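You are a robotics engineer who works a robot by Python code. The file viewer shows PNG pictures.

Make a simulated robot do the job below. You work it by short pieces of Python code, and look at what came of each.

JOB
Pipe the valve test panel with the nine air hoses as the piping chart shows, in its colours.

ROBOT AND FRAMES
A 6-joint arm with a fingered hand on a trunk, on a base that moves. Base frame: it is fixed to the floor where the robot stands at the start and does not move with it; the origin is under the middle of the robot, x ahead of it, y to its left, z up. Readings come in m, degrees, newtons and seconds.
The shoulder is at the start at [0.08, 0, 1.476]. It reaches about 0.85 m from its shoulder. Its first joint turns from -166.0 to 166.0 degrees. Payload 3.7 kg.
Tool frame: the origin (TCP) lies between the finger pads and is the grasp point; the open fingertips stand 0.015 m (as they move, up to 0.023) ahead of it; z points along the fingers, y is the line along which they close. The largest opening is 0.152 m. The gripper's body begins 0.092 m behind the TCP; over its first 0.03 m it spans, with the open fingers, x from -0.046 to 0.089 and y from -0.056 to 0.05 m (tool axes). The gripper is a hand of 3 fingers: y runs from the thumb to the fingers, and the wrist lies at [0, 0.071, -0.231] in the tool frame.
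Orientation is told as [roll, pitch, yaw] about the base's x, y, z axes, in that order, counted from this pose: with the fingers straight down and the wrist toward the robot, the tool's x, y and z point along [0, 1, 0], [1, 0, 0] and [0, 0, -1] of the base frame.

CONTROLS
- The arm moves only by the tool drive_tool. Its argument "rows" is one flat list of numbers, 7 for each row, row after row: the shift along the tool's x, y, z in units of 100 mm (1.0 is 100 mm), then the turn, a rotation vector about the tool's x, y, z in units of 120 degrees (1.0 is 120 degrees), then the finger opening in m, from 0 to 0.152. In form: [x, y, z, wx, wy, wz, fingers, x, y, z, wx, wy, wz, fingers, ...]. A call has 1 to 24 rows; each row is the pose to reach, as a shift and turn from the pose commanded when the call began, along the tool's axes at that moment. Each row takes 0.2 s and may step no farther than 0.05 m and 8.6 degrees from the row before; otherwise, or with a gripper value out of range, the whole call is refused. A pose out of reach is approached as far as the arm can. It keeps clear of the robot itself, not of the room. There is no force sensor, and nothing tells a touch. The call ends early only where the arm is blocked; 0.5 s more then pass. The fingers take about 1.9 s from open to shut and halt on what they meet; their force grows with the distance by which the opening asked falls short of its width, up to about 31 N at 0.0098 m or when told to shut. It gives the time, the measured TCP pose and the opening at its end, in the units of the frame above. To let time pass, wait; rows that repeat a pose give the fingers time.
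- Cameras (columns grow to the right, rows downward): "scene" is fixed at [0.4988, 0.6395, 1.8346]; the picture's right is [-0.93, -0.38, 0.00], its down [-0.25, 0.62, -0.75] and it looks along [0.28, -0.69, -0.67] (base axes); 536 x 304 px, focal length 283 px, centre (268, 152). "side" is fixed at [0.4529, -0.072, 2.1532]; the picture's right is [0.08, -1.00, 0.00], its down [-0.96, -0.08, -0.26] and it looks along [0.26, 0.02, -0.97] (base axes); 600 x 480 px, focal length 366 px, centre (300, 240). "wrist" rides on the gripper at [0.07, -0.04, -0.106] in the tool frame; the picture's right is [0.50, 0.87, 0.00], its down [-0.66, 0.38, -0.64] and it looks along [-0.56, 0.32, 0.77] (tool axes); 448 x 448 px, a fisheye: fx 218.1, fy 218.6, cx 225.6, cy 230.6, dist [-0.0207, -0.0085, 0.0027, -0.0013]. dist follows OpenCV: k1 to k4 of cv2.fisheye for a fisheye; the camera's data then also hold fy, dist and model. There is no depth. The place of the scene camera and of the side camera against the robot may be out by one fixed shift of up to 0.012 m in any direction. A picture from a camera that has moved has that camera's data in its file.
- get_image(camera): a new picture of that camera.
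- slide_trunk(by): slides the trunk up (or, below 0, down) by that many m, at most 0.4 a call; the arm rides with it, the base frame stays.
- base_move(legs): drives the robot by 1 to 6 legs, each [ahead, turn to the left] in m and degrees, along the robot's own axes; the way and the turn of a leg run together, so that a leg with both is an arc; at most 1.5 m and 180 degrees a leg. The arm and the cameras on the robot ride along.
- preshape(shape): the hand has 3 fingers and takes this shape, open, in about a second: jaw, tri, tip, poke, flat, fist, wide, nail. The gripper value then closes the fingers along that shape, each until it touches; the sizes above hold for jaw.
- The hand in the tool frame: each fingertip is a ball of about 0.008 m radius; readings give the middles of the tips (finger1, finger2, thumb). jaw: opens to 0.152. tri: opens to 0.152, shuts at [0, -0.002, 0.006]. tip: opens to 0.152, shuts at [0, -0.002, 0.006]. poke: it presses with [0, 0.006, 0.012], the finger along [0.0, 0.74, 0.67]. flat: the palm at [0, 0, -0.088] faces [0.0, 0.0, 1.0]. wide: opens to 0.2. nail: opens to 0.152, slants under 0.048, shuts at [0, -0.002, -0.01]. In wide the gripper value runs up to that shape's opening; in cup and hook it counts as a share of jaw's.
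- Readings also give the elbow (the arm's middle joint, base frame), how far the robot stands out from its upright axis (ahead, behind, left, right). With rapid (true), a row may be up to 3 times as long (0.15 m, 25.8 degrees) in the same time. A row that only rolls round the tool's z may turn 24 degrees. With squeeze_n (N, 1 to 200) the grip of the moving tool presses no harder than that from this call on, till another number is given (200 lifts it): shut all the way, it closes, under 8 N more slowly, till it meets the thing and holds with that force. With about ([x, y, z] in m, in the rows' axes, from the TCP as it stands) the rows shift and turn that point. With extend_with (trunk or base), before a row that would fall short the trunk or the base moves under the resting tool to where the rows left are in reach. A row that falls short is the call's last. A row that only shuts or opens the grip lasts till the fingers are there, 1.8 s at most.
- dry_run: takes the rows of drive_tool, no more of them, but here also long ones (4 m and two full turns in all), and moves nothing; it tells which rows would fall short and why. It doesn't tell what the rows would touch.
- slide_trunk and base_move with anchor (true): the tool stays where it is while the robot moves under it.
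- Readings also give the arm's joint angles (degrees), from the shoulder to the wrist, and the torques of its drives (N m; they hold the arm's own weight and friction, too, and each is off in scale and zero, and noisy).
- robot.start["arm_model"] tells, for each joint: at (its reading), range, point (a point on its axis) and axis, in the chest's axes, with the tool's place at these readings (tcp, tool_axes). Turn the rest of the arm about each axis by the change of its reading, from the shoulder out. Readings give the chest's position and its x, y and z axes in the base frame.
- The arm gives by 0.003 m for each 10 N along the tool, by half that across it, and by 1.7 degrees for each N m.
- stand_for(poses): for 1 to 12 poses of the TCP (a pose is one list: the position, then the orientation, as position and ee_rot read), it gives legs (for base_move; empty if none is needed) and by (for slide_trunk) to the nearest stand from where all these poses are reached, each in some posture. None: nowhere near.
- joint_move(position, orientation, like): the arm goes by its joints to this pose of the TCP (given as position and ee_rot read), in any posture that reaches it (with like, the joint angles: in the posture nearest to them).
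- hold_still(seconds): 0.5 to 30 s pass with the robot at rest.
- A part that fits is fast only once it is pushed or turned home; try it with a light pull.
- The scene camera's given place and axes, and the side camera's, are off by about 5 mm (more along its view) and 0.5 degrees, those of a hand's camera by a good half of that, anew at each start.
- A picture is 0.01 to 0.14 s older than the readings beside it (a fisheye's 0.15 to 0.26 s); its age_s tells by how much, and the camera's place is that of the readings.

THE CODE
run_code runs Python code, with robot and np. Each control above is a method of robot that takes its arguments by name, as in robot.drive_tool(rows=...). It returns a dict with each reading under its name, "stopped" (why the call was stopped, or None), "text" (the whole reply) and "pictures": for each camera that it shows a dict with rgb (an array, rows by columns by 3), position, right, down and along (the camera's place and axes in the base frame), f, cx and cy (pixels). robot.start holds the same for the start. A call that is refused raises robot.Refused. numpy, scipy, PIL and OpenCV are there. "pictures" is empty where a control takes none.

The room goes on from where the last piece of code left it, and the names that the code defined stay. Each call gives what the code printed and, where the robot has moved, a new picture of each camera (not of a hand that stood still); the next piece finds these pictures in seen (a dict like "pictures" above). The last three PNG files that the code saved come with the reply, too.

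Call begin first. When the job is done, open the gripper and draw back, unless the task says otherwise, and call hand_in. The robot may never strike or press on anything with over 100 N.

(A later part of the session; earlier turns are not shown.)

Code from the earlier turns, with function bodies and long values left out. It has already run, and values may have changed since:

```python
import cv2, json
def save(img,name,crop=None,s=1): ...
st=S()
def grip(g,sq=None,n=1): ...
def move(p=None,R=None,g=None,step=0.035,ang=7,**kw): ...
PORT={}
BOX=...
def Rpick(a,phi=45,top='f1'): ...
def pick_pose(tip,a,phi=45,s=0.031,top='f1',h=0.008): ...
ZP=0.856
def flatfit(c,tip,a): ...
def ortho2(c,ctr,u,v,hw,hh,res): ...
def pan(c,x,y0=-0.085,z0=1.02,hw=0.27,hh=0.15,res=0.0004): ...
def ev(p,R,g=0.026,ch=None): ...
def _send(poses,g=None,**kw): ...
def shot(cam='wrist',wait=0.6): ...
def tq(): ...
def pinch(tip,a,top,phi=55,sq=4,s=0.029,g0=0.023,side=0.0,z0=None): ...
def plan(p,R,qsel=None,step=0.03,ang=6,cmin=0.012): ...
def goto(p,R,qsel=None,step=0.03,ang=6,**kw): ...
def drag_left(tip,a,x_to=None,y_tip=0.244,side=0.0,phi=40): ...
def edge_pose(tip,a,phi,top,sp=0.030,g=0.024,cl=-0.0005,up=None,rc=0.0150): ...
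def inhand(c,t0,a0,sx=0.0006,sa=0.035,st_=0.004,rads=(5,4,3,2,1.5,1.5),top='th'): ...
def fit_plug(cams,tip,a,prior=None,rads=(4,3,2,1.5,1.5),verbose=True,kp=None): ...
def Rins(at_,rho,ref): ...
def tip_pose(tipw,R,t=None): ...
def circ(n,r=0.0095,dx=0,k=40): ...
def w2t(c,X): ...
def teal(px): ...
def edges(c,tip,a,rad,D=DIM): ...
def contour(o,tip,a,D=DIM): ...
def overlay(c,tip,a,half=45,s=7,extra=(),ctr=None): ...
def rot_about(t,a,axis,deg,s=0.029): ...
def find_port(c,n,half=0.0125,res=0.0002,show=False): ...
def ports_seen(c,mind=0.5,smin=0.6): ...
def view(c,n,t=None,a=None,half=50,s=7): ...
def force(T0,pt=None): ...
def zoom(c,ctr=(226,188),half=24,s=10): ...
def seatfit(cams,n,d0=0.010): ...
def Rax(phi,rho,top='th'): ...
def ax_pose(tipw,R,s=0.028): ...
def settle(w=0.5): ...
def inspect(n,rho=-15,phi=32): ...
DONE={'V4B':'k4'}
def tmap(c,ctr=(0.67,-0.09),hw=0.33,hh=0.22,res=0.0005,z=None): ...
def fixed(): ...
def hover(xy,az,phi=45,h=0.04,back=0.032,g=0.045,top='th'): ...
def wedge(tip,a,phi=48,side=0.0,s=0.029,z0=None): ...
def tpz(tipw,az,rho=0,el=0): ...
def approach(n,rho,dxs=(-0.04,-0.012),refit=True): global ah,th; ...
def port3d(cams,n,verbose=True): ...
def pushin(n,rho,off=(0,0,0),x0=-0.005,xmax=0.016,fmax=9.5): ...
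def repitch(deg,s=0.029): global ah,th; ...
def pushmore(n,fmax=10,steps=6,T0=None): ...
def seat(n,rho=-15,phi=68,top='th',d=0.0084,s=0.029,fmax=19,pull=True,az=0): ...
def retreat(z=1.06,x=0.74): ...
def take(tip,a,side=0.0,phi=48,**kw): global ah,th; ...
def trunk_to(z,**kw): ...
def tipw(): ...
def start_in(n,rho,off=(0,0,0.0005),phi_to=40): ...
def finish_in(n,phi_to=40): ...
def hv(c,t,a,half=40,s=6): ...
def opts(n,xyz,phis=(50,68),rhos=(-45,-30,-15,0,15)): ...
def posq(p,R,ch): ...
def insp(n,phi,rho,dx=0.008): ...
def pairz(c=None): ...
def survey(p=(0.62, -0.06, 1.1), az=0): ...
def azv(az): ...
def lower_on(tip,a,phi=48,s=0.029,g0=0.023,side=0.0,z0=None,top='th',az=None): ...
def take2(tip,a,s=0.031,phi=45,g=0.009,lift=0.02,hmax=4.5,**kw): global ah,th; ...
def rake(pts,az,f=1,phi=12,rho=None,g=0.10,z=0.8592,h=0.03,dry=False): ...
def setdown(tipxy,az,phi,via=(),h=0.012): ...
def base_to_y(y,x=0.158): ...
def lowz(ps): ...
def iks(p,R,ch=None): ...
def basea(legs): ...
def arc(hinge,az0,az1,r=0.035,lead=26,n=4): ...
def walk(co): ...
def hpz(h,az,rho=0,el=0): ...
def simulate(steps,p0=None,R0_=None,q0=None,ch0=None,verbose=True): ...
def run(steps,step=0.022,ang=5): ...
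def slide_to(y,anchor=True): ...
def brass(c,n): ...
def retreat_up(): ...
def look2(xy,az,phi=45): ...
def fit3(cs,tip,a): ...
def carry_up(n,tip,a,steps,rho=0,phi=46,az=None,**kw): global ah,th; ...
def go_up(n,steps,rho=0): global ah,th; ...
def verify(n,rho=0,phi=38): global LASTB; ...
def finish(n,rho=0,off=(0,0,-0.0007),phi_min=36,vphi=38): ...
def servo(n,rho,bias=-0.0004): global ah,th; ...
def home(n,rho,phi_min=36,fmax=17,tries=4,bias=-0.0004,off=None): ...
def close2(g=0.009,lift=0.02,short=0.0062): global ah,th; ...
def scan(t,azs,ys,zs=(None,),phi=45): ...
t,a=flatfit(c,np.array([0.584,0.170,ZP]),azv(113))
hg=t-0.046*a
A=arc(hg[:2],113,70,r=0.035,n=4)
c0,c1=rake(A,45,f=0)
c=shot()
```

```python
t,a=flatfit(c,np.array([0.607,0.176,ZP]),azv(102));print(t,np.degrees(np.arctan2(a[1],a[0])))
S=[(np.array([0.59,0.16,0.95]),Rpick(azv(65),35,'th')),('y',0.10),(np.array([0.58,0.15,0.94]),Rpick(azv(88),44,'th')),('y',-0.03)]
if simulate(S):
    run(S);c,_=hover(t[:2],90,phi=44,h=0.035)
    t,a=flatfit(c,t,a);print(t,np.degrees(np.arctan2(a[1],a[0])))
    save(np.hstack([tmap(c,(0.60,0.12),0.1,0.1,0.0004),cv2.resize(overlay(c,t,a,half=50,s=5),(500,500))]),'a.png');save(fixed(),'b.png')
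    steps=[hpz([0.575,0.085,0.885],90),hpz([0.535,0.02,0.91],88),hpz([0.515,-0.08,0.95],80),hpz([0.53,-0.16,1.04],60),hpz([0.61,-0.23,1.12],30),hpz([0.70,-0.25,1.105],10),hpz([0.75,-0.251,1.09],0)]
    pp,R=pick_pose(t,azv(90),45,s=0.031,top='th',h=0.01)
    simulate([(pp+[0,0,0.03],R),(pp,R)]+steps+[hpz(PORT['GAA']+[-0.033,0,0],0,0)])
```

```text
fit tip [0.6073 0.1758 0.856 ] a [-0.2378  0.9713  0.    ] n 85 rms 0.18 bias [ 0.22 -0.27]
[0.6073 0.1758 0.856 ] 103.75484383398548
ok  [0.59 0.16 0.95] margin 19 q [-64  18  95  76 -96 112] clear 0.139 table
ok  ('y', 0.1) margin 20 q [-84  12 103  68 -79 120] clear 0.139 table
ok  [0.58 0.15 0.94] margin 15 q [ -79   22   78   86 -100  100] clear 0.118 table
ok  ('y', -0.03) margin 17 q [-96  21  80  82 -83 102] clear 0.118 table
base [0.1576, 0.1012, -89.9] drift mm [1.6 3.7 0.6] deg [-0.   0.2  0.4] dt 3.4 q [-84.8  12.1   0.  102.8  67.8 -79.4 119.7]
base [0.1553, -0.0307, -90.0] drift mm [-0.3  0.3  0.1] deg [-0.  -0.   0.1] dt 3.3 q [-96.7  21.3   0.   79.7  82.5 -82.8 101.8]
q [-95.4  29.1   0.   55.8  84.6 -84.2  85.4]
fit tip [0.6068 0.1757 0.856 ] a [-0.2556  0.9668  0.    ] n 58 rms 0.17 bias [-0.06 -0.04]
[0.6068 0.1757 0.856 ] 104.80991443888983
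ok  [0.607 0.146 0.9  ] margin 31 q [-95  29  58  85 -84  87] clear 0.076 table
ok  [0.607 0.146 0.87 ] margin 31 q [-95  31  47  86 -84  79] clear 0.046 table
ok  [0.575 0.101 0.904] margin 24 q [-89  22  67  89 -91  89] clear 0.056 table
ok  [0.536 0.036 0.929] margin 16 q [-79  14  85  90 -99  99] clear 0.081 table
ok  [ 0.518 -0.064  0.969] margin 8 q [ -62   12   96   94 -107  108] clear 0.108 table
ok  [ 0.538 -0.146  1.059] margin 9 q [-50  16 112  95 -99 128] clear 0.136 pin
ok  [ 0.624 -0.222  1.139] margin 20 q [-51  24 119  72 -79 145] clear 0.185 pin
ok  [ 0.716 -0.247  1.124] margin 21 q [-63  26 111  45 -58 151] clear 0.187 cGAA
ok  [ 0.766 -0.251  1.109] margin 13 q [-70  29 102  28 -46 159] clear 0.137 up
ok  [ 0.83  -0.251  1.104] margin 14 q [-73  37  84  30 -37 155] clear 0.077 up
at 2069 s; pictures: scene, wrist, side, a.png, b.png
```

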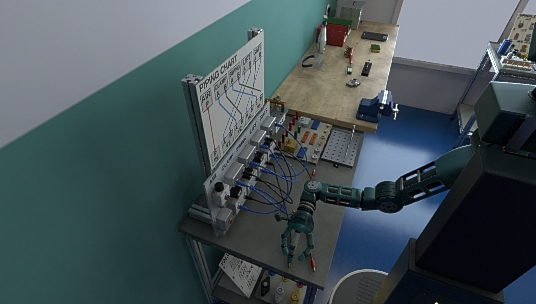

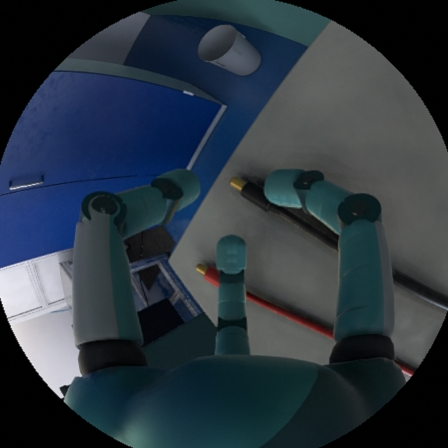

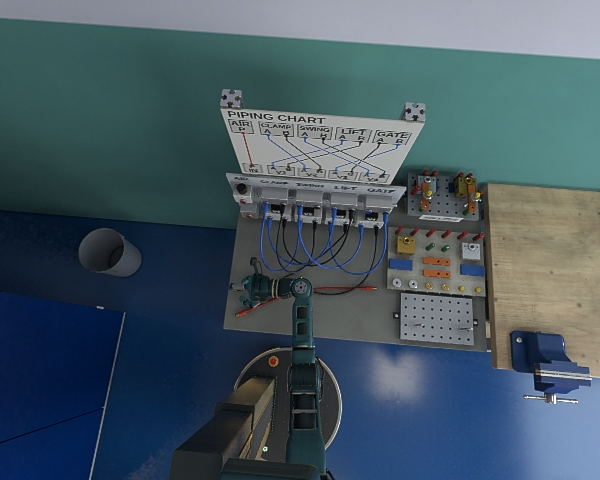

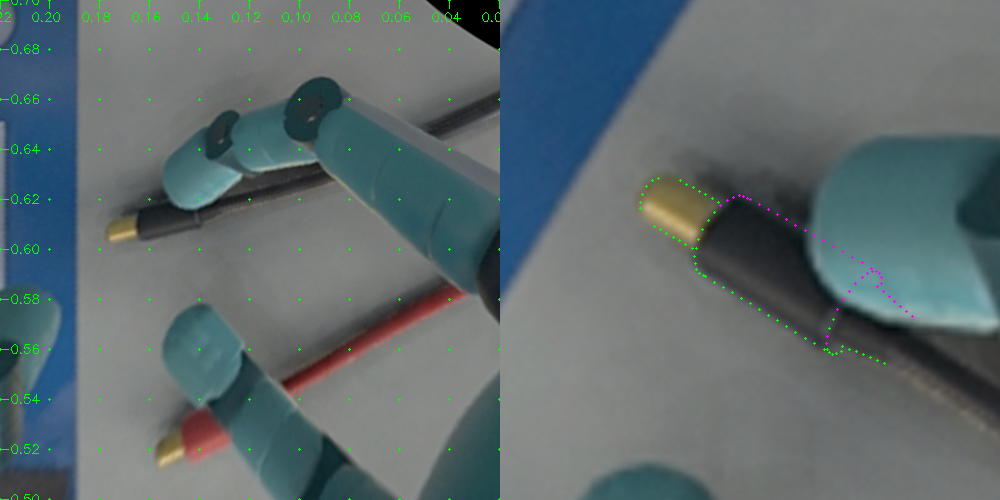

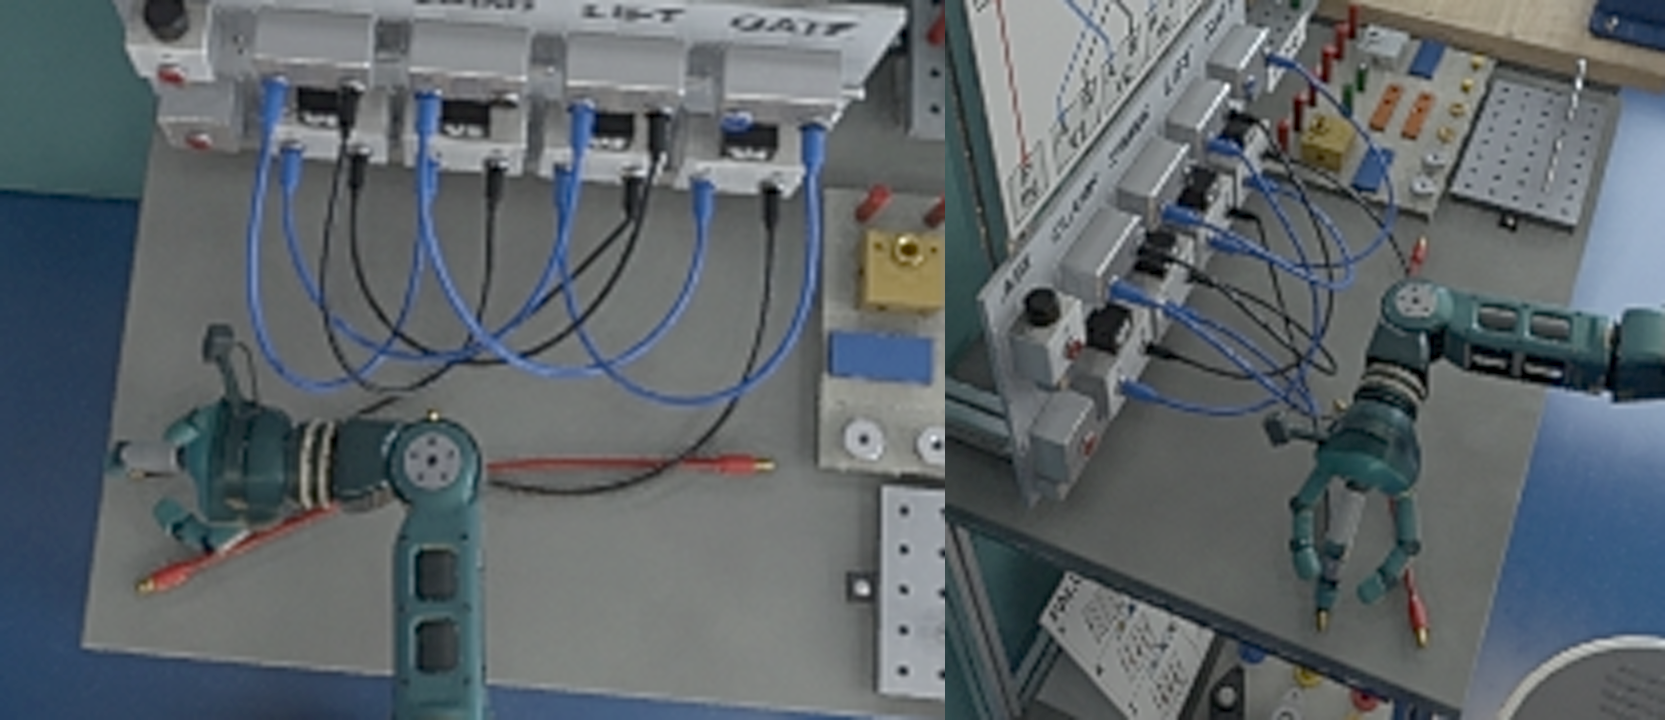

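```python
steps=[hpz([0.575,0.095,0.88],95),hpz([0.53,0.035,0.905],88),hpz([0.515,-0.08,0.95],78),hpz([0.53,-0.16,1.04],58),hpz([0.61,-0.23,1.12],30),hpz([0.70,-0.25,1.105],10),hpz([0.75,-0.251,1.09],0)]
print(carry_up('GAA',t,a,steps,phi=46,az=98))
```

```text
ok  [0.611 0.147 0.9  ] margin 23 q [-95  39  38  85 -92  77] clear 0.072 table
BAD [0.611 0.147 0.87 ] margin 8 q [-95  49  10  85 -90  59] clear 0.047 table
BAD [0.574 0.111 0.899] margin -35 q [-90  66 -33  85 -92  33] clear 0.053 table
BAD [0.531 0.051 0.924] margin -60 q [-81  74 -58  83 -91  15] clear 0.076 table
BAD [ 0.518 -0.065  0.969] margin -72 q [-62  82 -70  74 -92  11] clear 0.104 table
BAD [ 0.538 -0.147  1.059] margin -88 q [-50  97 -86  82 -90  11] clear 0.139 pin
BAD [ 0.624 -0.222  1.139] margin -94 q [-51 110 -92 110 -82  17] clear 0.192 pin
BAD [ 0.716 -0.247  1.124] margin -93 q [-63 107 -84 140 -71  15] clear 0.187 cGAA
BAD [ 0.766 -0.251  1.109] margin -83 q [-70 103 -75 157 -63  10] clear 0.137 up
BAD [ 0.83  -0.251  1.104] margin -71 q [-73  97 -57 157 -50  14] clear 0.077 up
False
at 2069 s; pictures: none, as the robot has not moved
```

```python
pp,R=pick_pose(t,azv(97),46,s=0.031,top='th',h=0.01)
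print(simulate([('z',1.30),(pp+[0,0,0.03],R),(pp,R)]+steps+[hpz(PORT['GAA']+[-0.033,0,0],0,0)]))
```

```text
ok  ('z', 1.3) margin 30 q [-95  28  68  84 -85  97] clear 0.069 table
ok  [0.61  0.146 0.9  ] margin 23 q [-95  34  57  86 -92  91] clear 0.072 table
ok  [0.61  0.146 0.87 ] margin 23 q [-95  36  48  86 -92  83] clear 0.045 table
ok  [0.574 0.111 0.899] margin 20 q [-90  25  72  89 -95  96] clear 0.053 table
ok  [0.531 0.051 0.924] margin 18 q [-81  13  94  91 -97 108] clear 0.076 table
ok  [ 0.518 -0.065  0.969] margin 10 q [ -62   13  105   97 -105  119] clear 0.104 table
ok  [ 0.538 -0.147  1.059] margin 12 q [-50  19 118  95 -96 137] clear 0.139 pin
ok  [ 0.624 -0.222  1.139] margin 18 q [-51  30 122  70 -81 154] clear 0.172 table
ok  [ 0.716 -0.247  1.124] margin 14 q [-63  32 114  42 -64 158] clear 0.157 table
ok  [ 0.766 -0.251  1.109] margin 8 q [-70  33 105  25 -53 164] clear 0.137 up
ok  [ 0.83  -0.251  1.104] margin 9 q [-73  41  88  26 -43 160] clear 0.077 up
True
at 2069 s; pictures: none, as the robot has not moved
```

```python
trunk_to(1.30,anchor=True)
steps2=steps[:5]+[('z',1.345)]+steps[5:]
print(carry_up('GAA',t,a,steps2,phi=46,az=97))
```

```text
trunk [0.1547, -0.0301, 1.3008] p [0.6065 0.1448 0.8912]
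ok  [0.61  0.146 0.9  ] margin 23 q [-95  34  57  86 -92  91] clear 0.072 table
ok  [0.61  0.146 0.87 ] margin 23 q [-95  36  48  86 -91  83] clear 0.045 table
ok  [0.574 0.111 0.899] margin 20 q [-90  25  71  89 -95  96] clear 0.053 table
ok  [0.531 0.051 0.924] margin 18 q [-81  13  94  91 -97 108] clear 0.076 table
ok  [ 0.518 -0.065  0.969] margin 10 q [ -62   13  105   96 -105  118] clear 0.104 table
ok  [ 0.538 -0.147  1.059] margin 12 q [-50  19 118  95 -96 137] clear 0.139 pin
ok  [ 0.624 -0.222  1.139] margin 18 q [-52  30 122  70 -81 154] clear 0.172 table
ok  ('z', 1.345) margin 19 q [-52  24 119  72 -79 146] clear 0.175 table
ok  [ 0.716 -0.247  1.124] margin 21 q [-63  26 111  45 -58 151] clear 0.187 cGAA
ok  [ 0.766 -0.251  1.109] margin 13 q [-70  29 102  28 -46 159] clear 0.137 up
ok  [ 0.83  -0.251  1.104] margin 14 q [-73  37  84  29 -37 155] clear 0.077 up
fit tip [0.6073 0.176  0.856 ] a [-0.2447  0.9696  0.    ] n 63 rms 0.19 bias [-0.1  -0.25]
[(3.0, [861.1, 861.2], -0.0), (0.0, [859.5, 859.6], 2.6), (-1.5, [859.3, 859.3], 3.9)]
fit tip [-0.0043 -0.0101  0.0316] a [-0.105  -0.691   0.7152] n 63 rms 0.26 bias [-0.12 -0.  ]
pair above axis 3.3 lateral 1.2 station 34.7 31.0
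0.0166 [[12.8, 6.6, 5.0], [-11.7, 6.6, 5.3], [-0.2, -6.5, 0.7]]
0.0156 [[10.1, 5.9, 3.4], [-10.5, 7.5, 4.5], [0.7, -0.2, -2.3]]
0.0146 [[10.6, 6.9, 4.3], [-10.5, 7.5, 4.5], [0.0, -3.1, 0.0]]
fit tip [-0.0025 -0.0108  0.0318] a [-0.0647 -0.6529  0.7546] n 30 rms 0.18 bias [-0.26 -0.15]
[(33.1, [10.9, -3.9, -2.5]), (32.0, [-10.1, -2.6, -3.1]), (29.2, [0.6, -11.3, -9.8])]
held True
trunk [0.1554, -0.0308, 1.3429] p [ 0.6229 -0.2229  1.1363]
0.015 [[11.6, 5.5, 3.7], [-10.5, 5.4, 4.1], [0.2, -0.1, -2.6]]
fit tip [ 0.0001 -0.0148  0.0269] a [-0.0028 -0.822   0.5695] n 34 rms 0.3 bias [ 0.19 -0.01]
fit tip [-0.0009 -0.0137  0.0285] a [-0.0342 -0.7926  0.6088] n 34 rms 0.3 bias [-0.5  -0.02]
-0.03 tip-port [-30.7   1.3  -1.4] axis [ 0.998  0.03  -0.047] port (array([ 0.    ,  0.0004, -0.001 ]), 0.8819921612739563, 0.9600798487663269)
fit tip [-0.0009 -0.0138  0.0283] a [-0.0359 -0.7931  0.6081] n 32 rms 0.17 bias [-0.35  0.05]
-0.012 tip-port [-12.7   0.    0.3] axis [ 1.    -0.    -0.001] port (array([ 0.    , -0.0006,  0.0004]), 0.8793841004371643, 1.0)
q [-74.4  40.    0.   88.9  16.  -52.8 164.6] [[11.6, 5.5, 3.7], [-10.5, 5.4, 4.1], [0.2, -0.1, -2.6]]
[(np.float64(30.7), np.float64(13.8), [11.4, -5.1, -5.9]), (np.float64(29.6), np.float64(13.0), [-10.6, -4.3, -6.2]), (np.float64(29.7), np.float64(16.2), [0.1, -9.8, -12.8])]
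True
at 2099 s; pictures: scene, wrist, side, a.png, b.png
```

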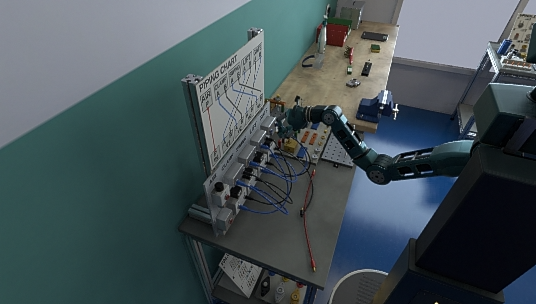

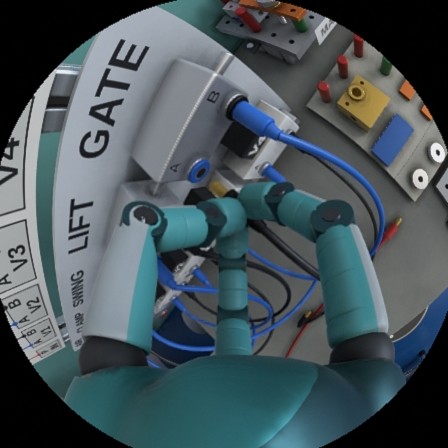

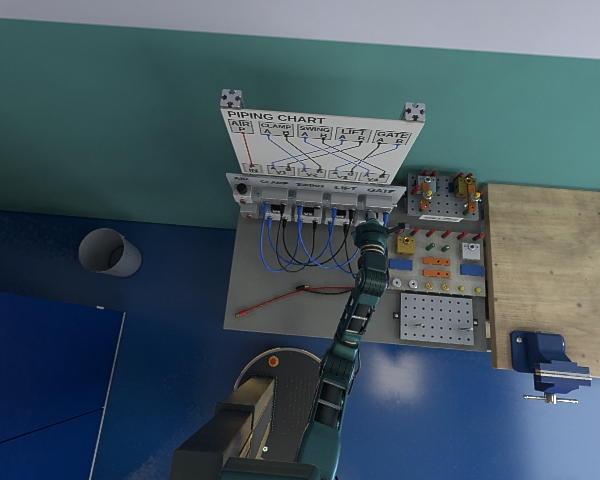

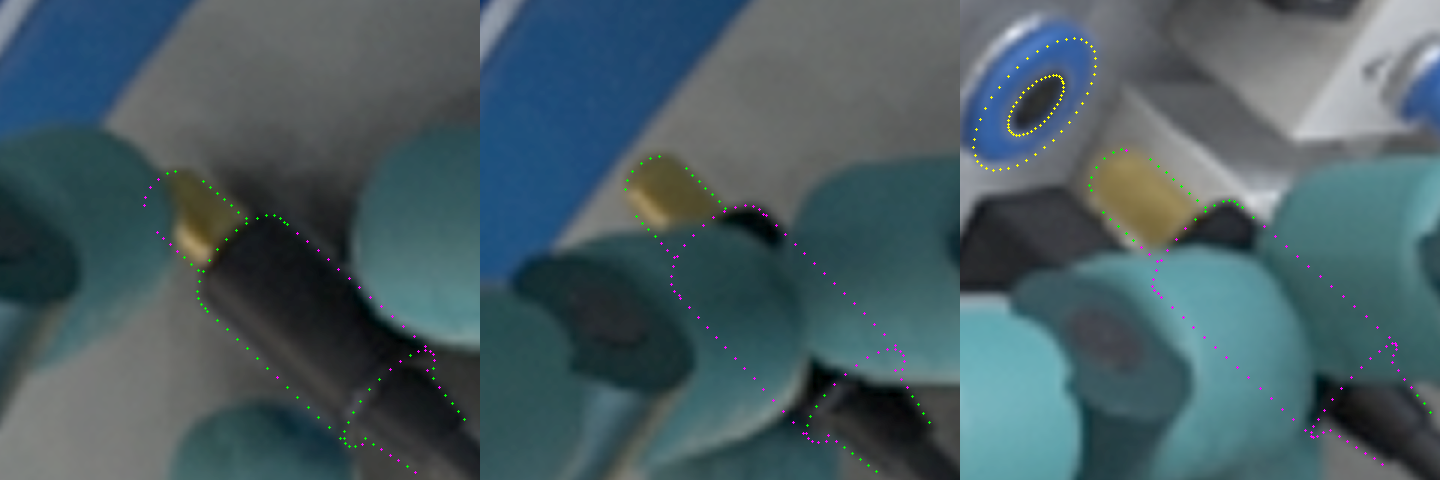

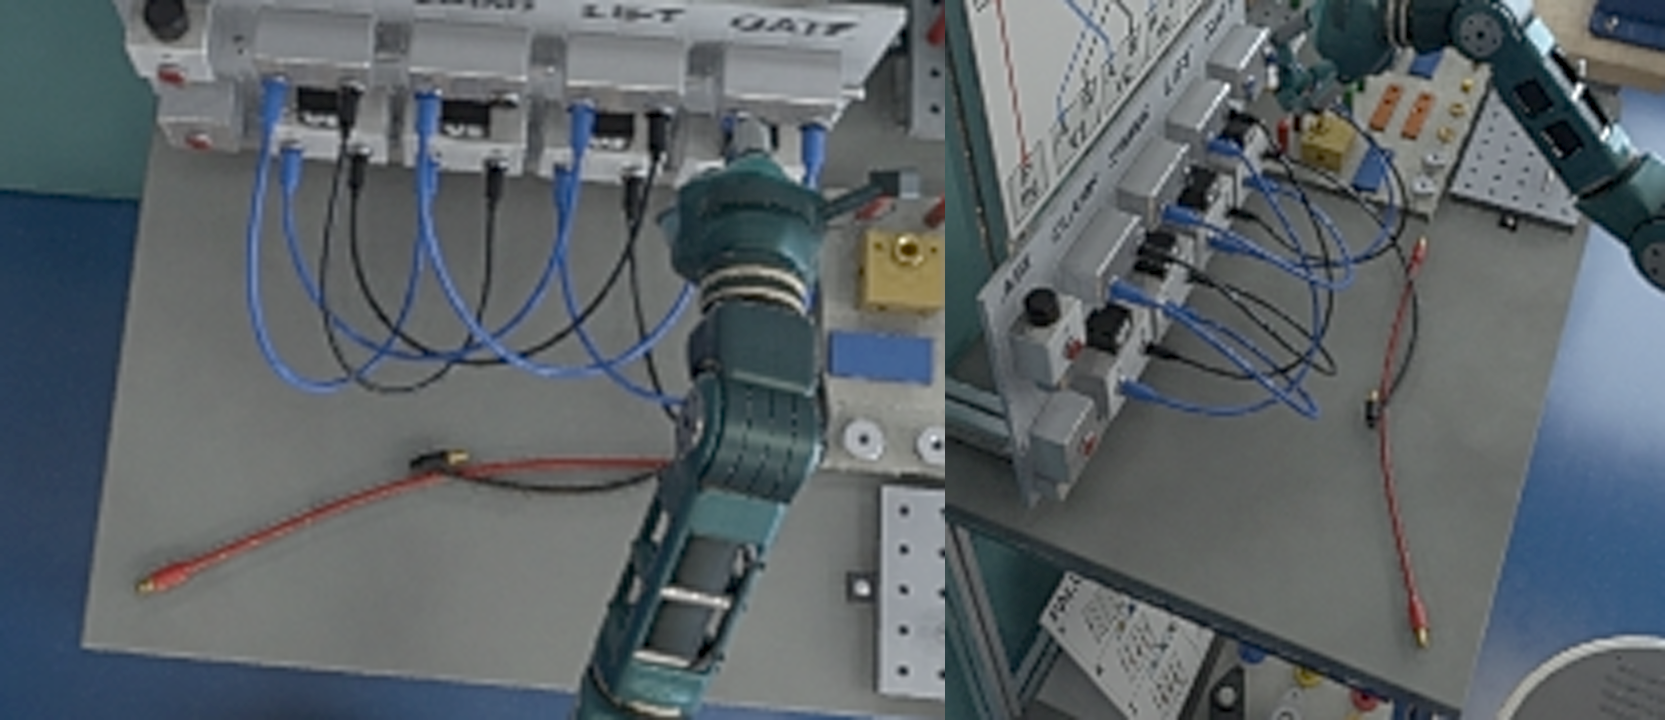

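```python
print(finish('GAA'))
```

```text
fit tip [-0.0007 -0.0141  0.0279] a [-0.0294 -0.7997  0.5996] n 32 rms 0.18 bias [-0.34  0.06]
servo e [ 0.4 -1.7] e0 [ 0.6 -2.1] ncc 0.87 cor [ 0.7 -2.3] u [ 0.42 -0.91]
[(0, 0.4, [-0.2, 0.1, -0.1]), (2, 2.9, [-0.9, 0.3, 0.1]), (4, 3.2, [-3.5, 0.6, -0.3]), (6, 4.7, [-4.5, 0.6, -0.9]), (8, 7.9, [-3.9, 0.5, -0.9]), (10, 8.0, [-6.4, 0.5, -0.8]), (12, 9.6, [-7.7, 0.4, -0.5]), (14, 10.2, [-9.1, 0.8, -0.4]), (16, 11.6, [-11.2, 1.0, -0.4]), (18, 13.9, [-10.9, 0.9, -0.7]), (20, 14.3, [-13.5, 1.2, -0.2]), (22, 18.2, [-10.0, 1.1, -0.3])] [[9.3, 5.8, 4.4], [-10.0, 6.1, 4.5], [0.2, -0.1, -2.6]]
GAA brass mm2 0.0
True
at 2120 s; pictures: scene, wrist, side, a.png, b.png
```

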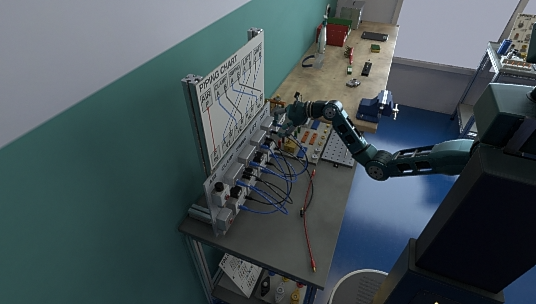

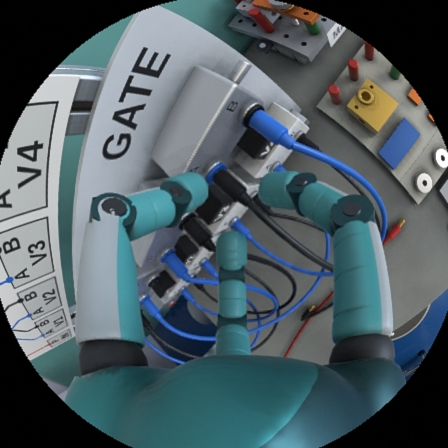

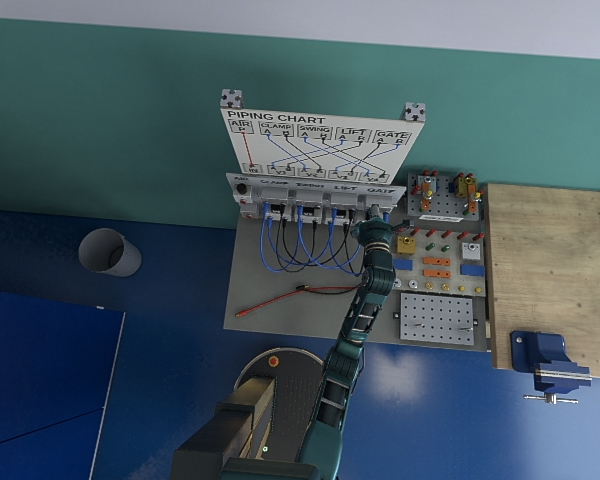

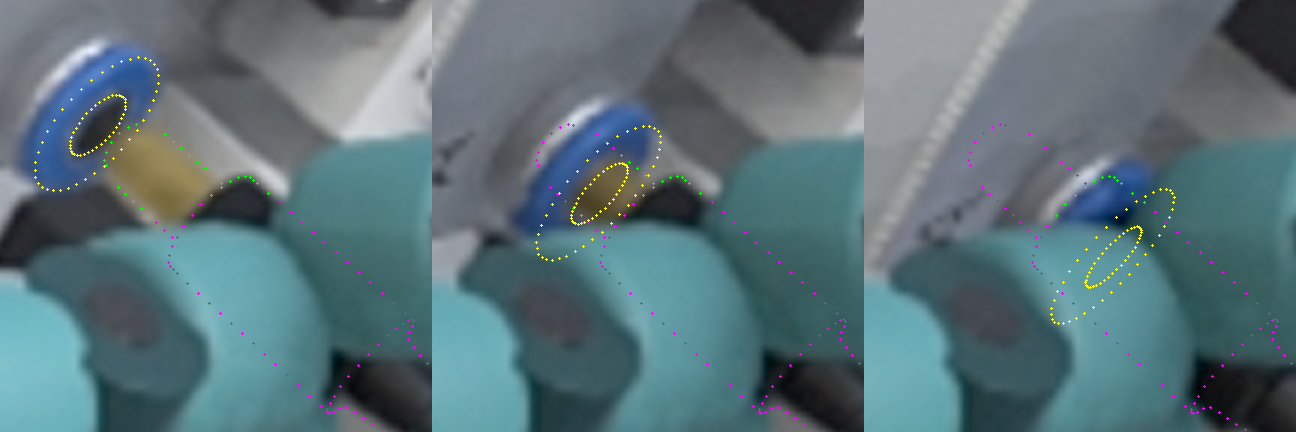

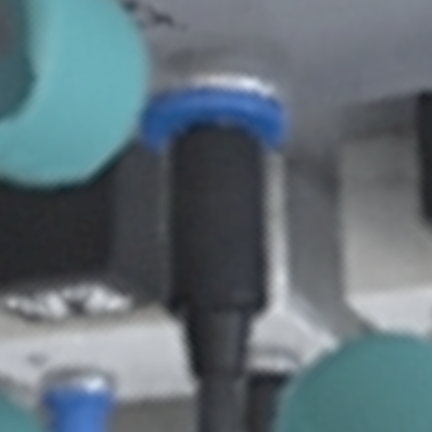

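```python
DONE['GAA']='k2'
retreat_up()
S=[(np.array([0.60,-0.19,1.13]),Rpick(azv(30),40,'th')),(np.array([0.53,-0.12,1.04]),Rpick(azv(50),30,'th')),(np.array([0.53,-0.10,0.96]),Rpick(azv(50),25,'th'))]
if simulate(S):
    run(S);c=shot()
    save(tmap(c,(0.60,-0.13),0.2,0.14,0.0004),'a.png');save(fixed(),'b.png')
```

```text
ok  [ 0.6  -0.19  1.13] margin 5 q [-56  24 128  62 -87 155] clear 0.19 table
ok  [ 0.53 -0.12  1.04] margin 16 q [-61  13 129  69 -99 143] clear 0.199 table
ok  [ 0.53 -0.1   0.96] margin 17 q [-67   5 123  60 -93 131] clear 0.159 table
at 2127 s; pictures: scene, wrist, side, a.png, b.png
```

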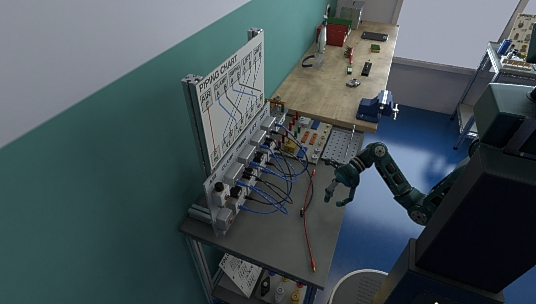

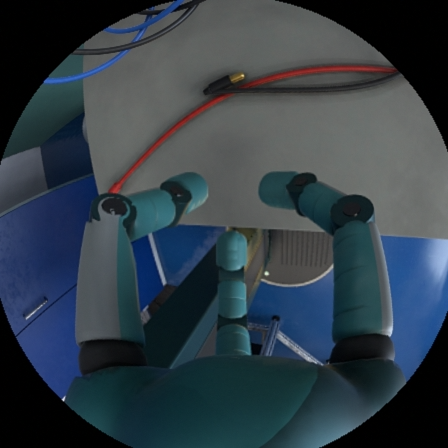

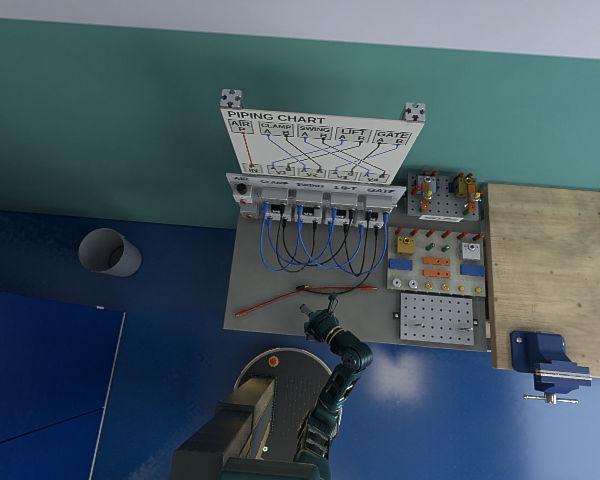

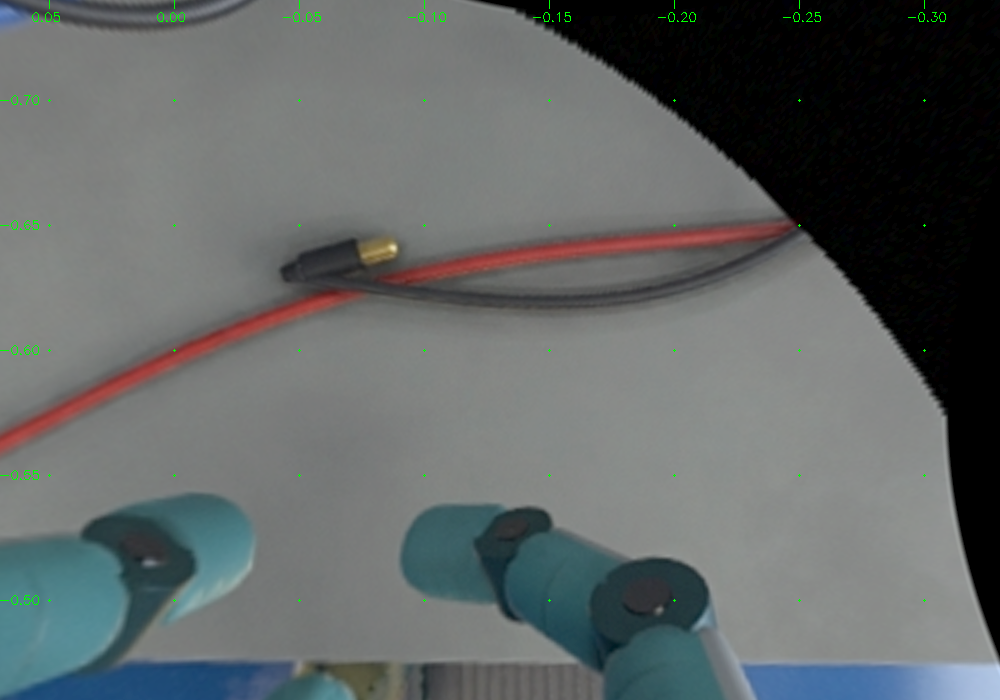

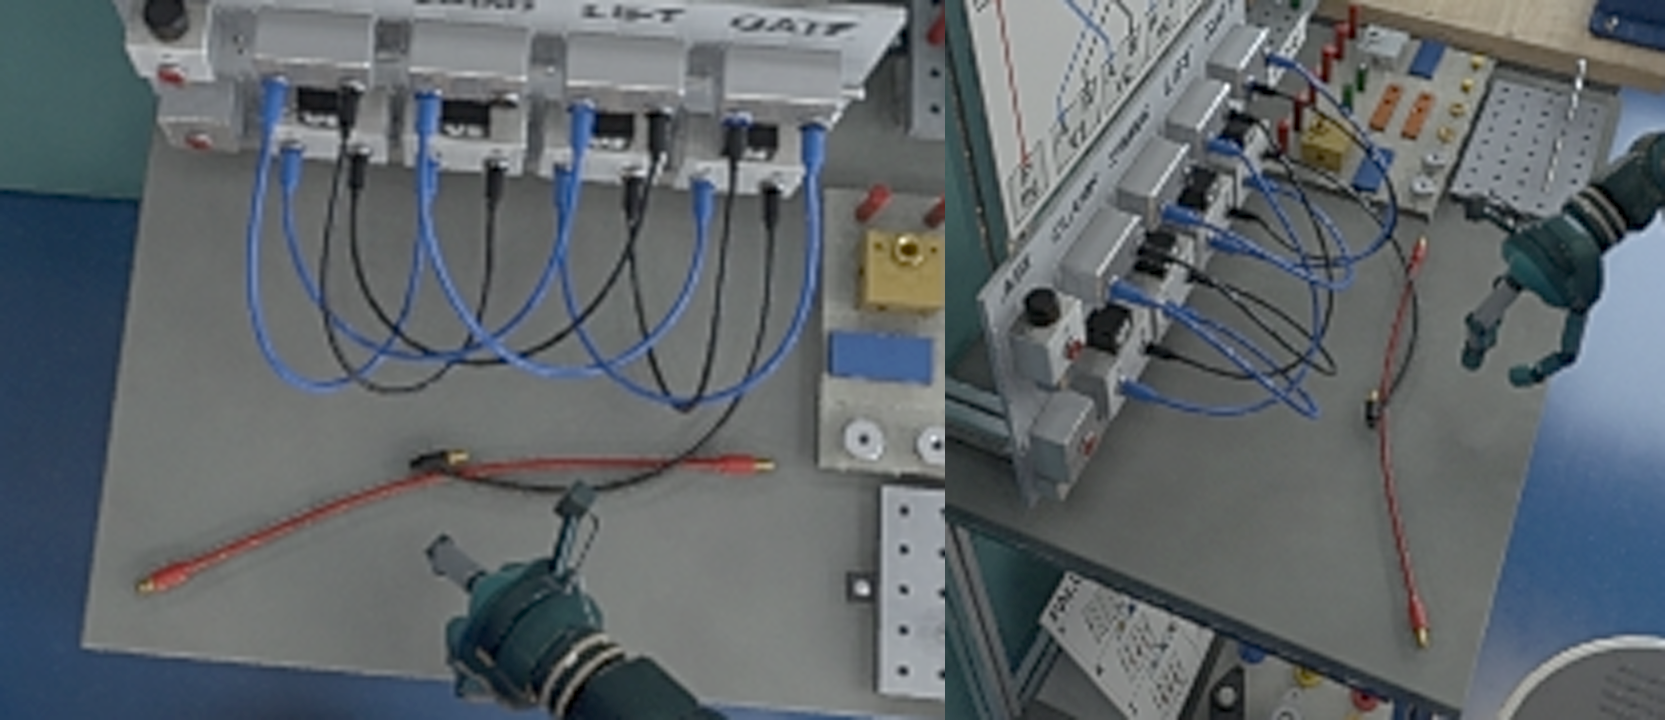

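```python
t0=np.array([0.513,0.157,ZP])
pp,R=pick_pose(t0,azv(105),46,s=0.031,top='th',h=0.01)
pre=[(np.array([0.52,0.05,0.97]),Rpick(azv(80),40,'th')),('z',1.30),(pp+[0,0,0.05],R),(pp,R)]
stepsR=[hpz([0.55,0.125,0.92],90),hpz([0.58,0.14,0.96],55),('y',0.2),hpz([0.61,0.145,0.97],35,-10),('y',0.38),('z',1.25),hpz([0.68,0.145,0.965],15,-20),hpz([0.745,0.137,0.95],0,-25)]
simulate(pre+stepsR+[hpz(PORT['IN']+[-0.033,0,0],0,-25)])
print(BOX)
```

```text
ok  [0.52 0.05 0.97] margin 22 q [-83   8 110  80 -92 118] clear 0.153 table
ok  ('z', 1.3) margin 21 q [-83  11 116  80 -94 127] clear 0.135 table
ok  [0.521 0.129 0.92 ] margin 13 q [ -94   22   83   89 -102  104] clear 0.091 table
ok  [0.521 0.129 0.87 ] margin 14 q [ -94   22   72   87 -101   93] clear 0.045 table
ok  [0.55  0.141 0.939] margin 17 q [-94  18  91  87 -86 109] clear 0.061 table
ok  [0.589 0.153 0.979] margin 32 q [-105    7  115   56  -51  136] clear 0.105 table
ok  ('y', 0.2) margin 30 q [-65  11 110  84 -83 122] clear 0.141 table
ok  [0.621 0.157 0.988] margin 24 q [-75   3 123  63 -60 124] clear 0.146 table
ok  ('y', 0.38) margin 25 q [-47  17 104  82 -80 111] clear 0.153 table
ok  ('z', 1.25) margin 34 q [-47  21 110  81 -81 121] clear 0.127 table
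ok  [0.694 0.155 0.982] margin 34 q [-62  17 112  54 -57 122] clear 0.105 table
ok  [0.761 0.145 0.967] margin 37 q [-74  22 100  27 -37 132] clear 0.081 table
ok  [0.832 0.143 0.962] margin 41 q [-76  33  80  31 -27 127] clear 0.053 cAIR
{'table': ([0.474, -0.75, 0.0], [1.1, 0.195, 0.85]), 'chart': ([0.89, -0.3, 1.18], [1.0, 0.14, 1.51]), 'kit': ([0.654, -0.75, 0.85], [1.1, -0.36, 0.9]), 'pin': ([0.5, -0.67, 0.85], [0.56, -0.43, 0.96]), 'pins': ([0.8, -0.75, 0.85], [1.1, -0.37, 0.95]), 'plate': ([0.48, -0.7, 0.85], [0.645, -0.405, 0.87]), 'floor': ([-3, -3, -1], [3, 3, 0.0]), 'cab': ([-0.6, 0.93, 0], [0.54, 1.6, 2.0]), 'plate0': ([0.893, -0.34, 0.85], [1.0, 0.18, 1.175]), 'low': ([0.8576, -0.326, 0.885], [0.9, 0.163, 0.98]), 'sol': ([0.862, -0.3, 0.98], [0.9, 0.06, 1.007]), 'up': ([0.8576, -0.33, 1.068], [0.9, 0.08, 1.114]), 'air': ([0.8576, 0.108, 1.02], [0.9, 0.163, 1.15]), 'cAIR': (array([0.8486, 0.1262, 1.0762]), array([0.8586, 0.1442, 1.0942])), 'cCLA': (array([0.8486, 0.055 , 1.0762]), array([0.8586, 0.073 , 1.0942])), 'cCLB': (array([0.8486, 0.003 , 1.0762]), array([0.8586, 0.021 , 1.0942])), 'cSWA': (array([ 0.8486, -0.0499,  1.0762]), array([ 0.8586, -0.0319,  1.0942])), 'cSWB': (array([ 0.8486, -0.1019,  1.0762]), array([ 0.8586, -0.0839,  1.0942])), 'cLIA': (array([ 0.8486, -0.1548,  1.0762]), array([ 0.8586, -0.1368,  1.0942])), 'cLIB': (array([ 0.8486, -0.2068,  1.0762]), array([ 0.8586, -0.1888,  1.0942])), 'cGAA': (array([ 0.8486, -0.2598,  1.0762]), array([ 0.8586, -0.2418,  1.0942])), 'cGAB': (array([ 0.8486, -0.3118,  1.0762]), array([ 0.8586, -0.2938,  1.0942])), 'cIN': (array([0.8486, 0.1262, 0.9362]), array([0.8586, 0.1442, 0.9542])), 'cV1A': (array([0.8486, 0.055 , 0.9362]), array([0.8586, 0.073 , 0.9542])), 'cV1B': (array([0.8486, 0.003 , 0.9362]),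 array([0.8586, 0.021 , 0.9542])), 'cV2A': (array([ 0.8486, -0.0499,  0.9362]), array([ 0.8586, -0.0319,  0.9542])), 'cV2B': (array([ 0.8486, -0.1019,  0.9362]), array([ 0.8586, -0.0839,  0.9542])), 'cV3A': (array([ 0.8486, -0.1548,  0.9362]), array([ 0.8586, -0.1368,  0.9542])), 'cV3B': (array([ 0.8486, -0.2068,  0.9362]), array([ 0.8586, -0.1888,  0.9542])), 'cV4A': (array([ 0.8486, -0.2598,  0.9362]), array([ 0.8586, -0.2418,  0.9542])), 'cV4B': (array([ 0.8486, -0.3118,  0.9362]), array([ 0.8586, -0.2938,  0.9542]))}
at 2127 s; pictures: none, as the robot has not moved
```

```python
run(pre[:2]);c,_=hover(t0[:2],105,phi=44,h=0.035)
t,a=flatfit(c,t0,azv(115));print(t,np.degrees(np.arctan2(a[1],a[0])))
save(np.hstack([tmap(c,(0.55,0.12),0.1,0.1,0.0004),cv2.resize(overlay(c,t,a,half=50,s=5),(500,500))]),'a.png')
```

```text
trunk [0.1558, -0.0293, 1.3043] p [0.5206 0.0495 0.9713]
q [ -94.3   21.6    0.    77.5   86.  -101.7   98.2]
fit tip [0.5146 0.1524 0.856 ] a [-0.5877  0.8091  0.    ] n 39 rms 0.4 bias [ 0.   -0.22]
[0.5146 0.1524 0.856 ] 125.994075119425
at 2134 s; pictures: scene, wrist, side, a.png
```

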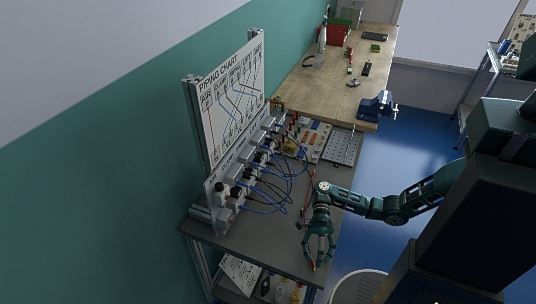

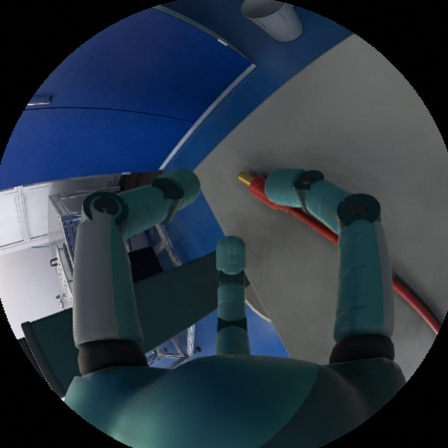

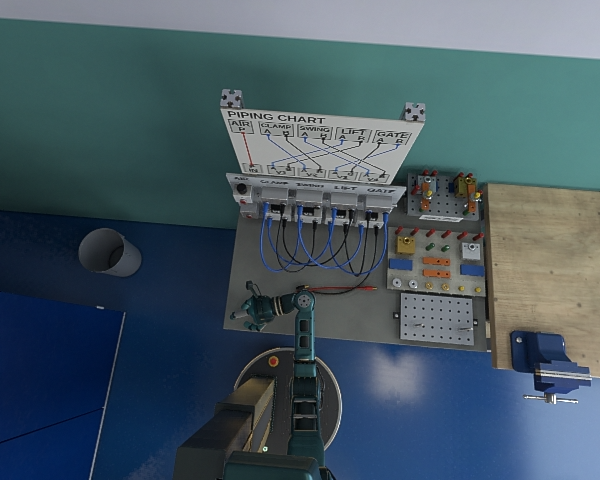

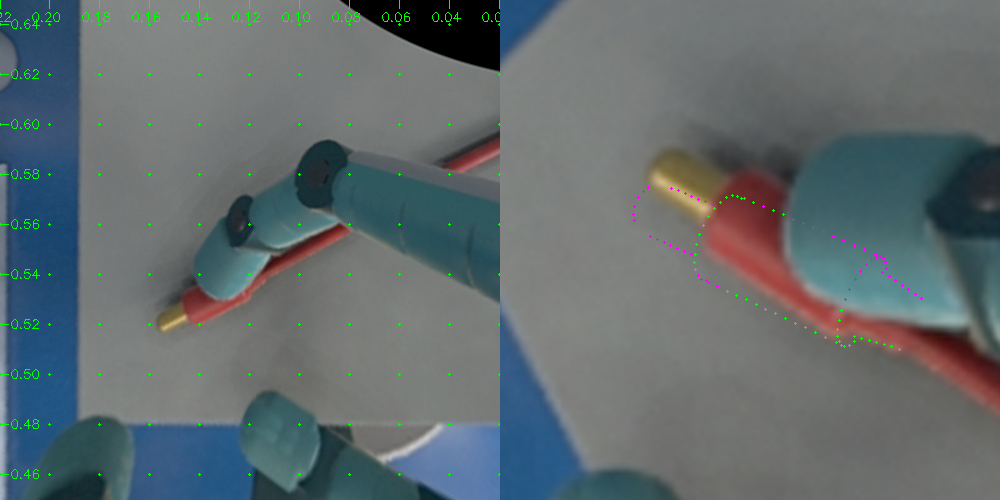

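```python
c,_=hover((0.524,0.156),109,phi=44,h=0.035)
t,a=flatfit(c,np.array([0.5195,0.156,ZP]),azv(116));print(t,np.degrees(np.arctan2(a[1],a[0])))
save(np.hstack([tmap(c,(0.55,0.12),0.1,0.1,0.0004),cv2.resize(overlay(c,t,a,half=50,s=5),(500,500))]),'a.png')
pp,R=pick_pose(t,azv(109),46,s=0.031,top='th',h=0.01)
stepsR=[hpz([0.555,0.125,0.90],92),hpz([0.58,0.14,0.94],60),('y',0.2),hpz([0.61,0.155,0.955],35,-10),('y',0.38),('z',1.26),hpz([0.68,0.155,0.96],12,-22),hpz([0.745,0.139,0.95],0,-25)]
simulate([(pp+[0,0,0.03],R),(pp,R)]+stepsR+[hpz(PORT['IN']+[-0.033,0,0],0,-25)])
```

```text
q [ -94.8   26.9    0.    69.3   85.2 -104.8   94.8]
fit tip [0.5201 0.1547 0.856 ] a [-0.4652  0.8852 -0.    ] n 98 rms 0.26 bias [-0.14  0.21]
[0.5201 0.1547 0.856 ] 117.72120336537469
ok  [0.53  0.127 0.9  ] margin 10 q [ -94   26   71   88 -105   96] clear 0.075 table
ok  [0.53  0.127 0.87 ] margin 10 q [ -94   26   64   86 -105   89] clear 0.045 table
ok  [0.554 0.141 0.919] margin 14 q [-94  19  84  88 -88 103] clear 0.056 table
ok  [0.588 0.154 0.959] margin 32 q [-103    8  109   66  -54  125] clear 0.095 table
ok  ('y', 0.2) margin 28 q [-64  12 103  87 -87 115] clear 0.13 table
ok  [0.621 0.167 0.973] margin 26 q [-77   1 121  64 -56 120] clear 0.132 table
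ok  ('y', 0.38) margin 27 q [-48  15 103  83 -79 108] clear 0.143 table
ok  ('z', 1.26) margin 35 q [-48  18 109  81 -80 117] clear 0.13 table
ok  [0.694 0.165 0.977] margin 33 q [-66  14 113  49 -51 121] clear 0.113 table
ok  [0.761 0.147 0.967] margin 38 q [-74  21  99  28 -35 131] clear 0.087 table
ok  [0.832 0.143 0.962] margin 42 q [-76  33  78  33 -26 125] clear 0.053 cAIR
at 2136 s; pictures: scene, wrist, side, a.png
```

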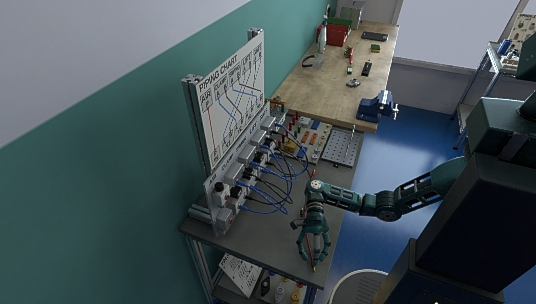

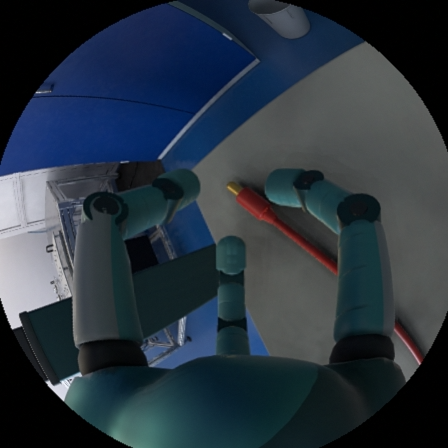

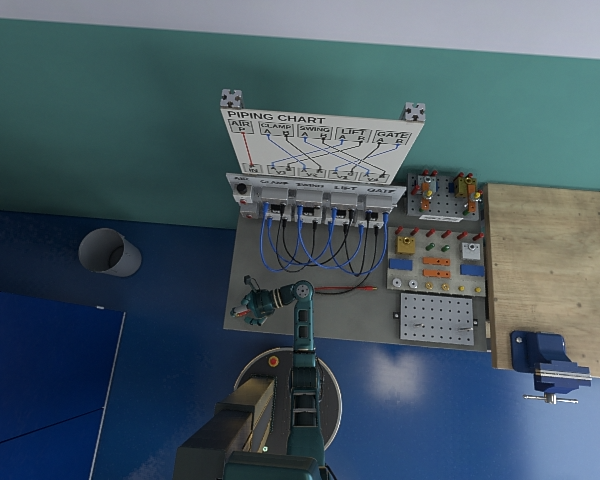

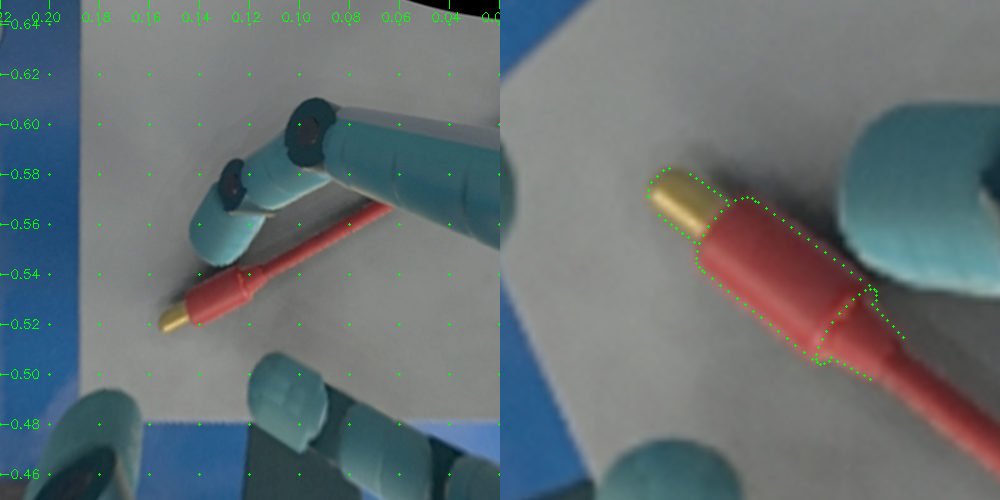

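```python
print(carry_up('IN',t,a,stepsR,rho=-25,phi=46,az=110))
```

```text
ok  [0.53  0.127 0.9  ] margin 9 q [ -94   27   69   88 -106   95] clear 0.075 table
ok  [0.53  0.127 0.87 ] margin 9 q [ -94   27   62   86 -106   88] clear 0.045 table
ok  [0.554 0.141 0.919] margin 13 q [-94  19  84  88 -88 103] clear 0.056 table
ok  [0.588 0.154 0.959] margin 32 q [-103    8  109   66  -54  125] clear 0.095 table
ok  ('y', 0.2) margin 28 q [-64  12 103  87 -87 115] clear 0.13 table
ok  [0.621 0.167 0.973] margin 26 q [-77   1 121  64 -56 120] clear 0.132 table
ok  ('y', 0.38) margin 27 q [-48  15 103  83 -79 108] clear 0.143 table
ok  ('z', 1.26) margin 35 q [-48  18 109  81 -80 117] clear 0.13 table
ok  [0.694 0.165 0.977] margin 33 q [-66  14 113  49 -51 121] clear 0.113 table
ok  [0.761 0.147 0.967] margin 38 q [-74  21  99  28 -35 131] clear 0.087 table
ok  [0.832 0.143 0.962] margin 42 q [-76  33  78  33 -26 125] clear 0.053 cAIR
fit tip [0.5196 0.1557 0.856 ] a [-0.4592  0.8883 -0.    ] n 71 rms 0.23 bias [-0.17  0.04]
[(3.0, [861.8, 861.0], 0.1), (0.0, [858.7, 857.9], 1.8), (-1.5, [858.5, 858.0], 5.3)]
fit tip [-0.0039 -0.0105  0.0307] a [-0.1231 -0.6885  0.7147] n 79 rms 0.25 bias [-0.29  0.18]
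pair above axis 2.3 lateral 0.0 station 33.7 30.8
0.0161 [[12.5, 6.9, 4.8], [-11.4, 6.5, 4.8], [0.4, -8.1, 2.5]]
0.0156 [[12.0, 7.6, 3.8], [-11.4, 6.5, 4.8], [0.2, -0.5, -2.2]]
0.0145 [[12.0, 7.6, 3.8], [-11.4, 6.5, 4.8], [0.5, -2.8, 0.0]]
fit tip [-0.0014 -0.0116  0.0292] a [-0.0401 -0.6793  0.7328] n 47 rms 0.26 bias [-0.3  -0.25]
[(32.2, [12.1, -2.7, -1.8]), (29.8, [-11.2, -2.1, -2.6]), (27.5, [0.8, -9.9, -9.1])]
held True
base [0.1547, 0.2, -90.3] drift mm [-0.4 -0.4 -0.1] deg [0.1 0.1 0.4] dt 5.9 q [-64.   12.5   0.  102.5  87.2 -87.2 115.2]
base [0.1522, 0.3792, -89.8] drift mm [ 0.2  0.7 -0. ] deg [ 0.  -0.  -0.1] dt 5.0 q [-48.1  14.7   0.  102.2  82.7 -78.3 107.6]
trunk [0.1541, 0.3804, 1.2591] p [0.6214 0.1673 0.9738]
0.015 [[9.4, 6.3, 4.3], [-10.6, 6.1, 4.3], [0.1, 0.2, -2.6]]
fit tip [-0.001  -0.0139  0.0295] a [-0.0237 -0.7825  0.6222] n 34 rms 0.21 bias [-0.32  0.12]
fit tip [-0.001  -0.0142  0.0291] a [-0.022  -0.801   0.5982] n 35 rms 0.21 bias [-0.26  0.11]
-0.03 tip-port [-29.6  -0.4   0. ] axis [1.    0.012 0.028] port (array([0.    , 0.0006, 0.0002]), 0.8601373434066772, 1.0)
fit tip [-0.0009 -0.0145  0.029 ] a [-0.0177 -0.8092  0.5872] n 36 rms 0.23 bias [-0.18  0.11]
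-0.012 tip-port [-11.6   0.    0.1] axis [1.    0.003 0.012] port (array([0.    , 0.0012, 0.0028]), 0.7071595788002014, 0.6458194851875305)
q [-78.4  33.9   0.   83.4   6.6 -38.8 146.8] [[9.4, 6.3, 4.3], [-10.6, 6.1, 4.3], [0.1, 0.2, -2.6]]
[(np.float64(31.5), np.float64(12.4), [9.7, -4.7, -6.1]), (np.float64(31.0), np.float64(12.9), [-10.3, -4.5, -6.5]), (np.float64(30.5), np.float64(16.9), [0.5, -9.9, -13.7])]
True
at 2178 s; pictures: scene, wrist, side, a.png, b.png
```

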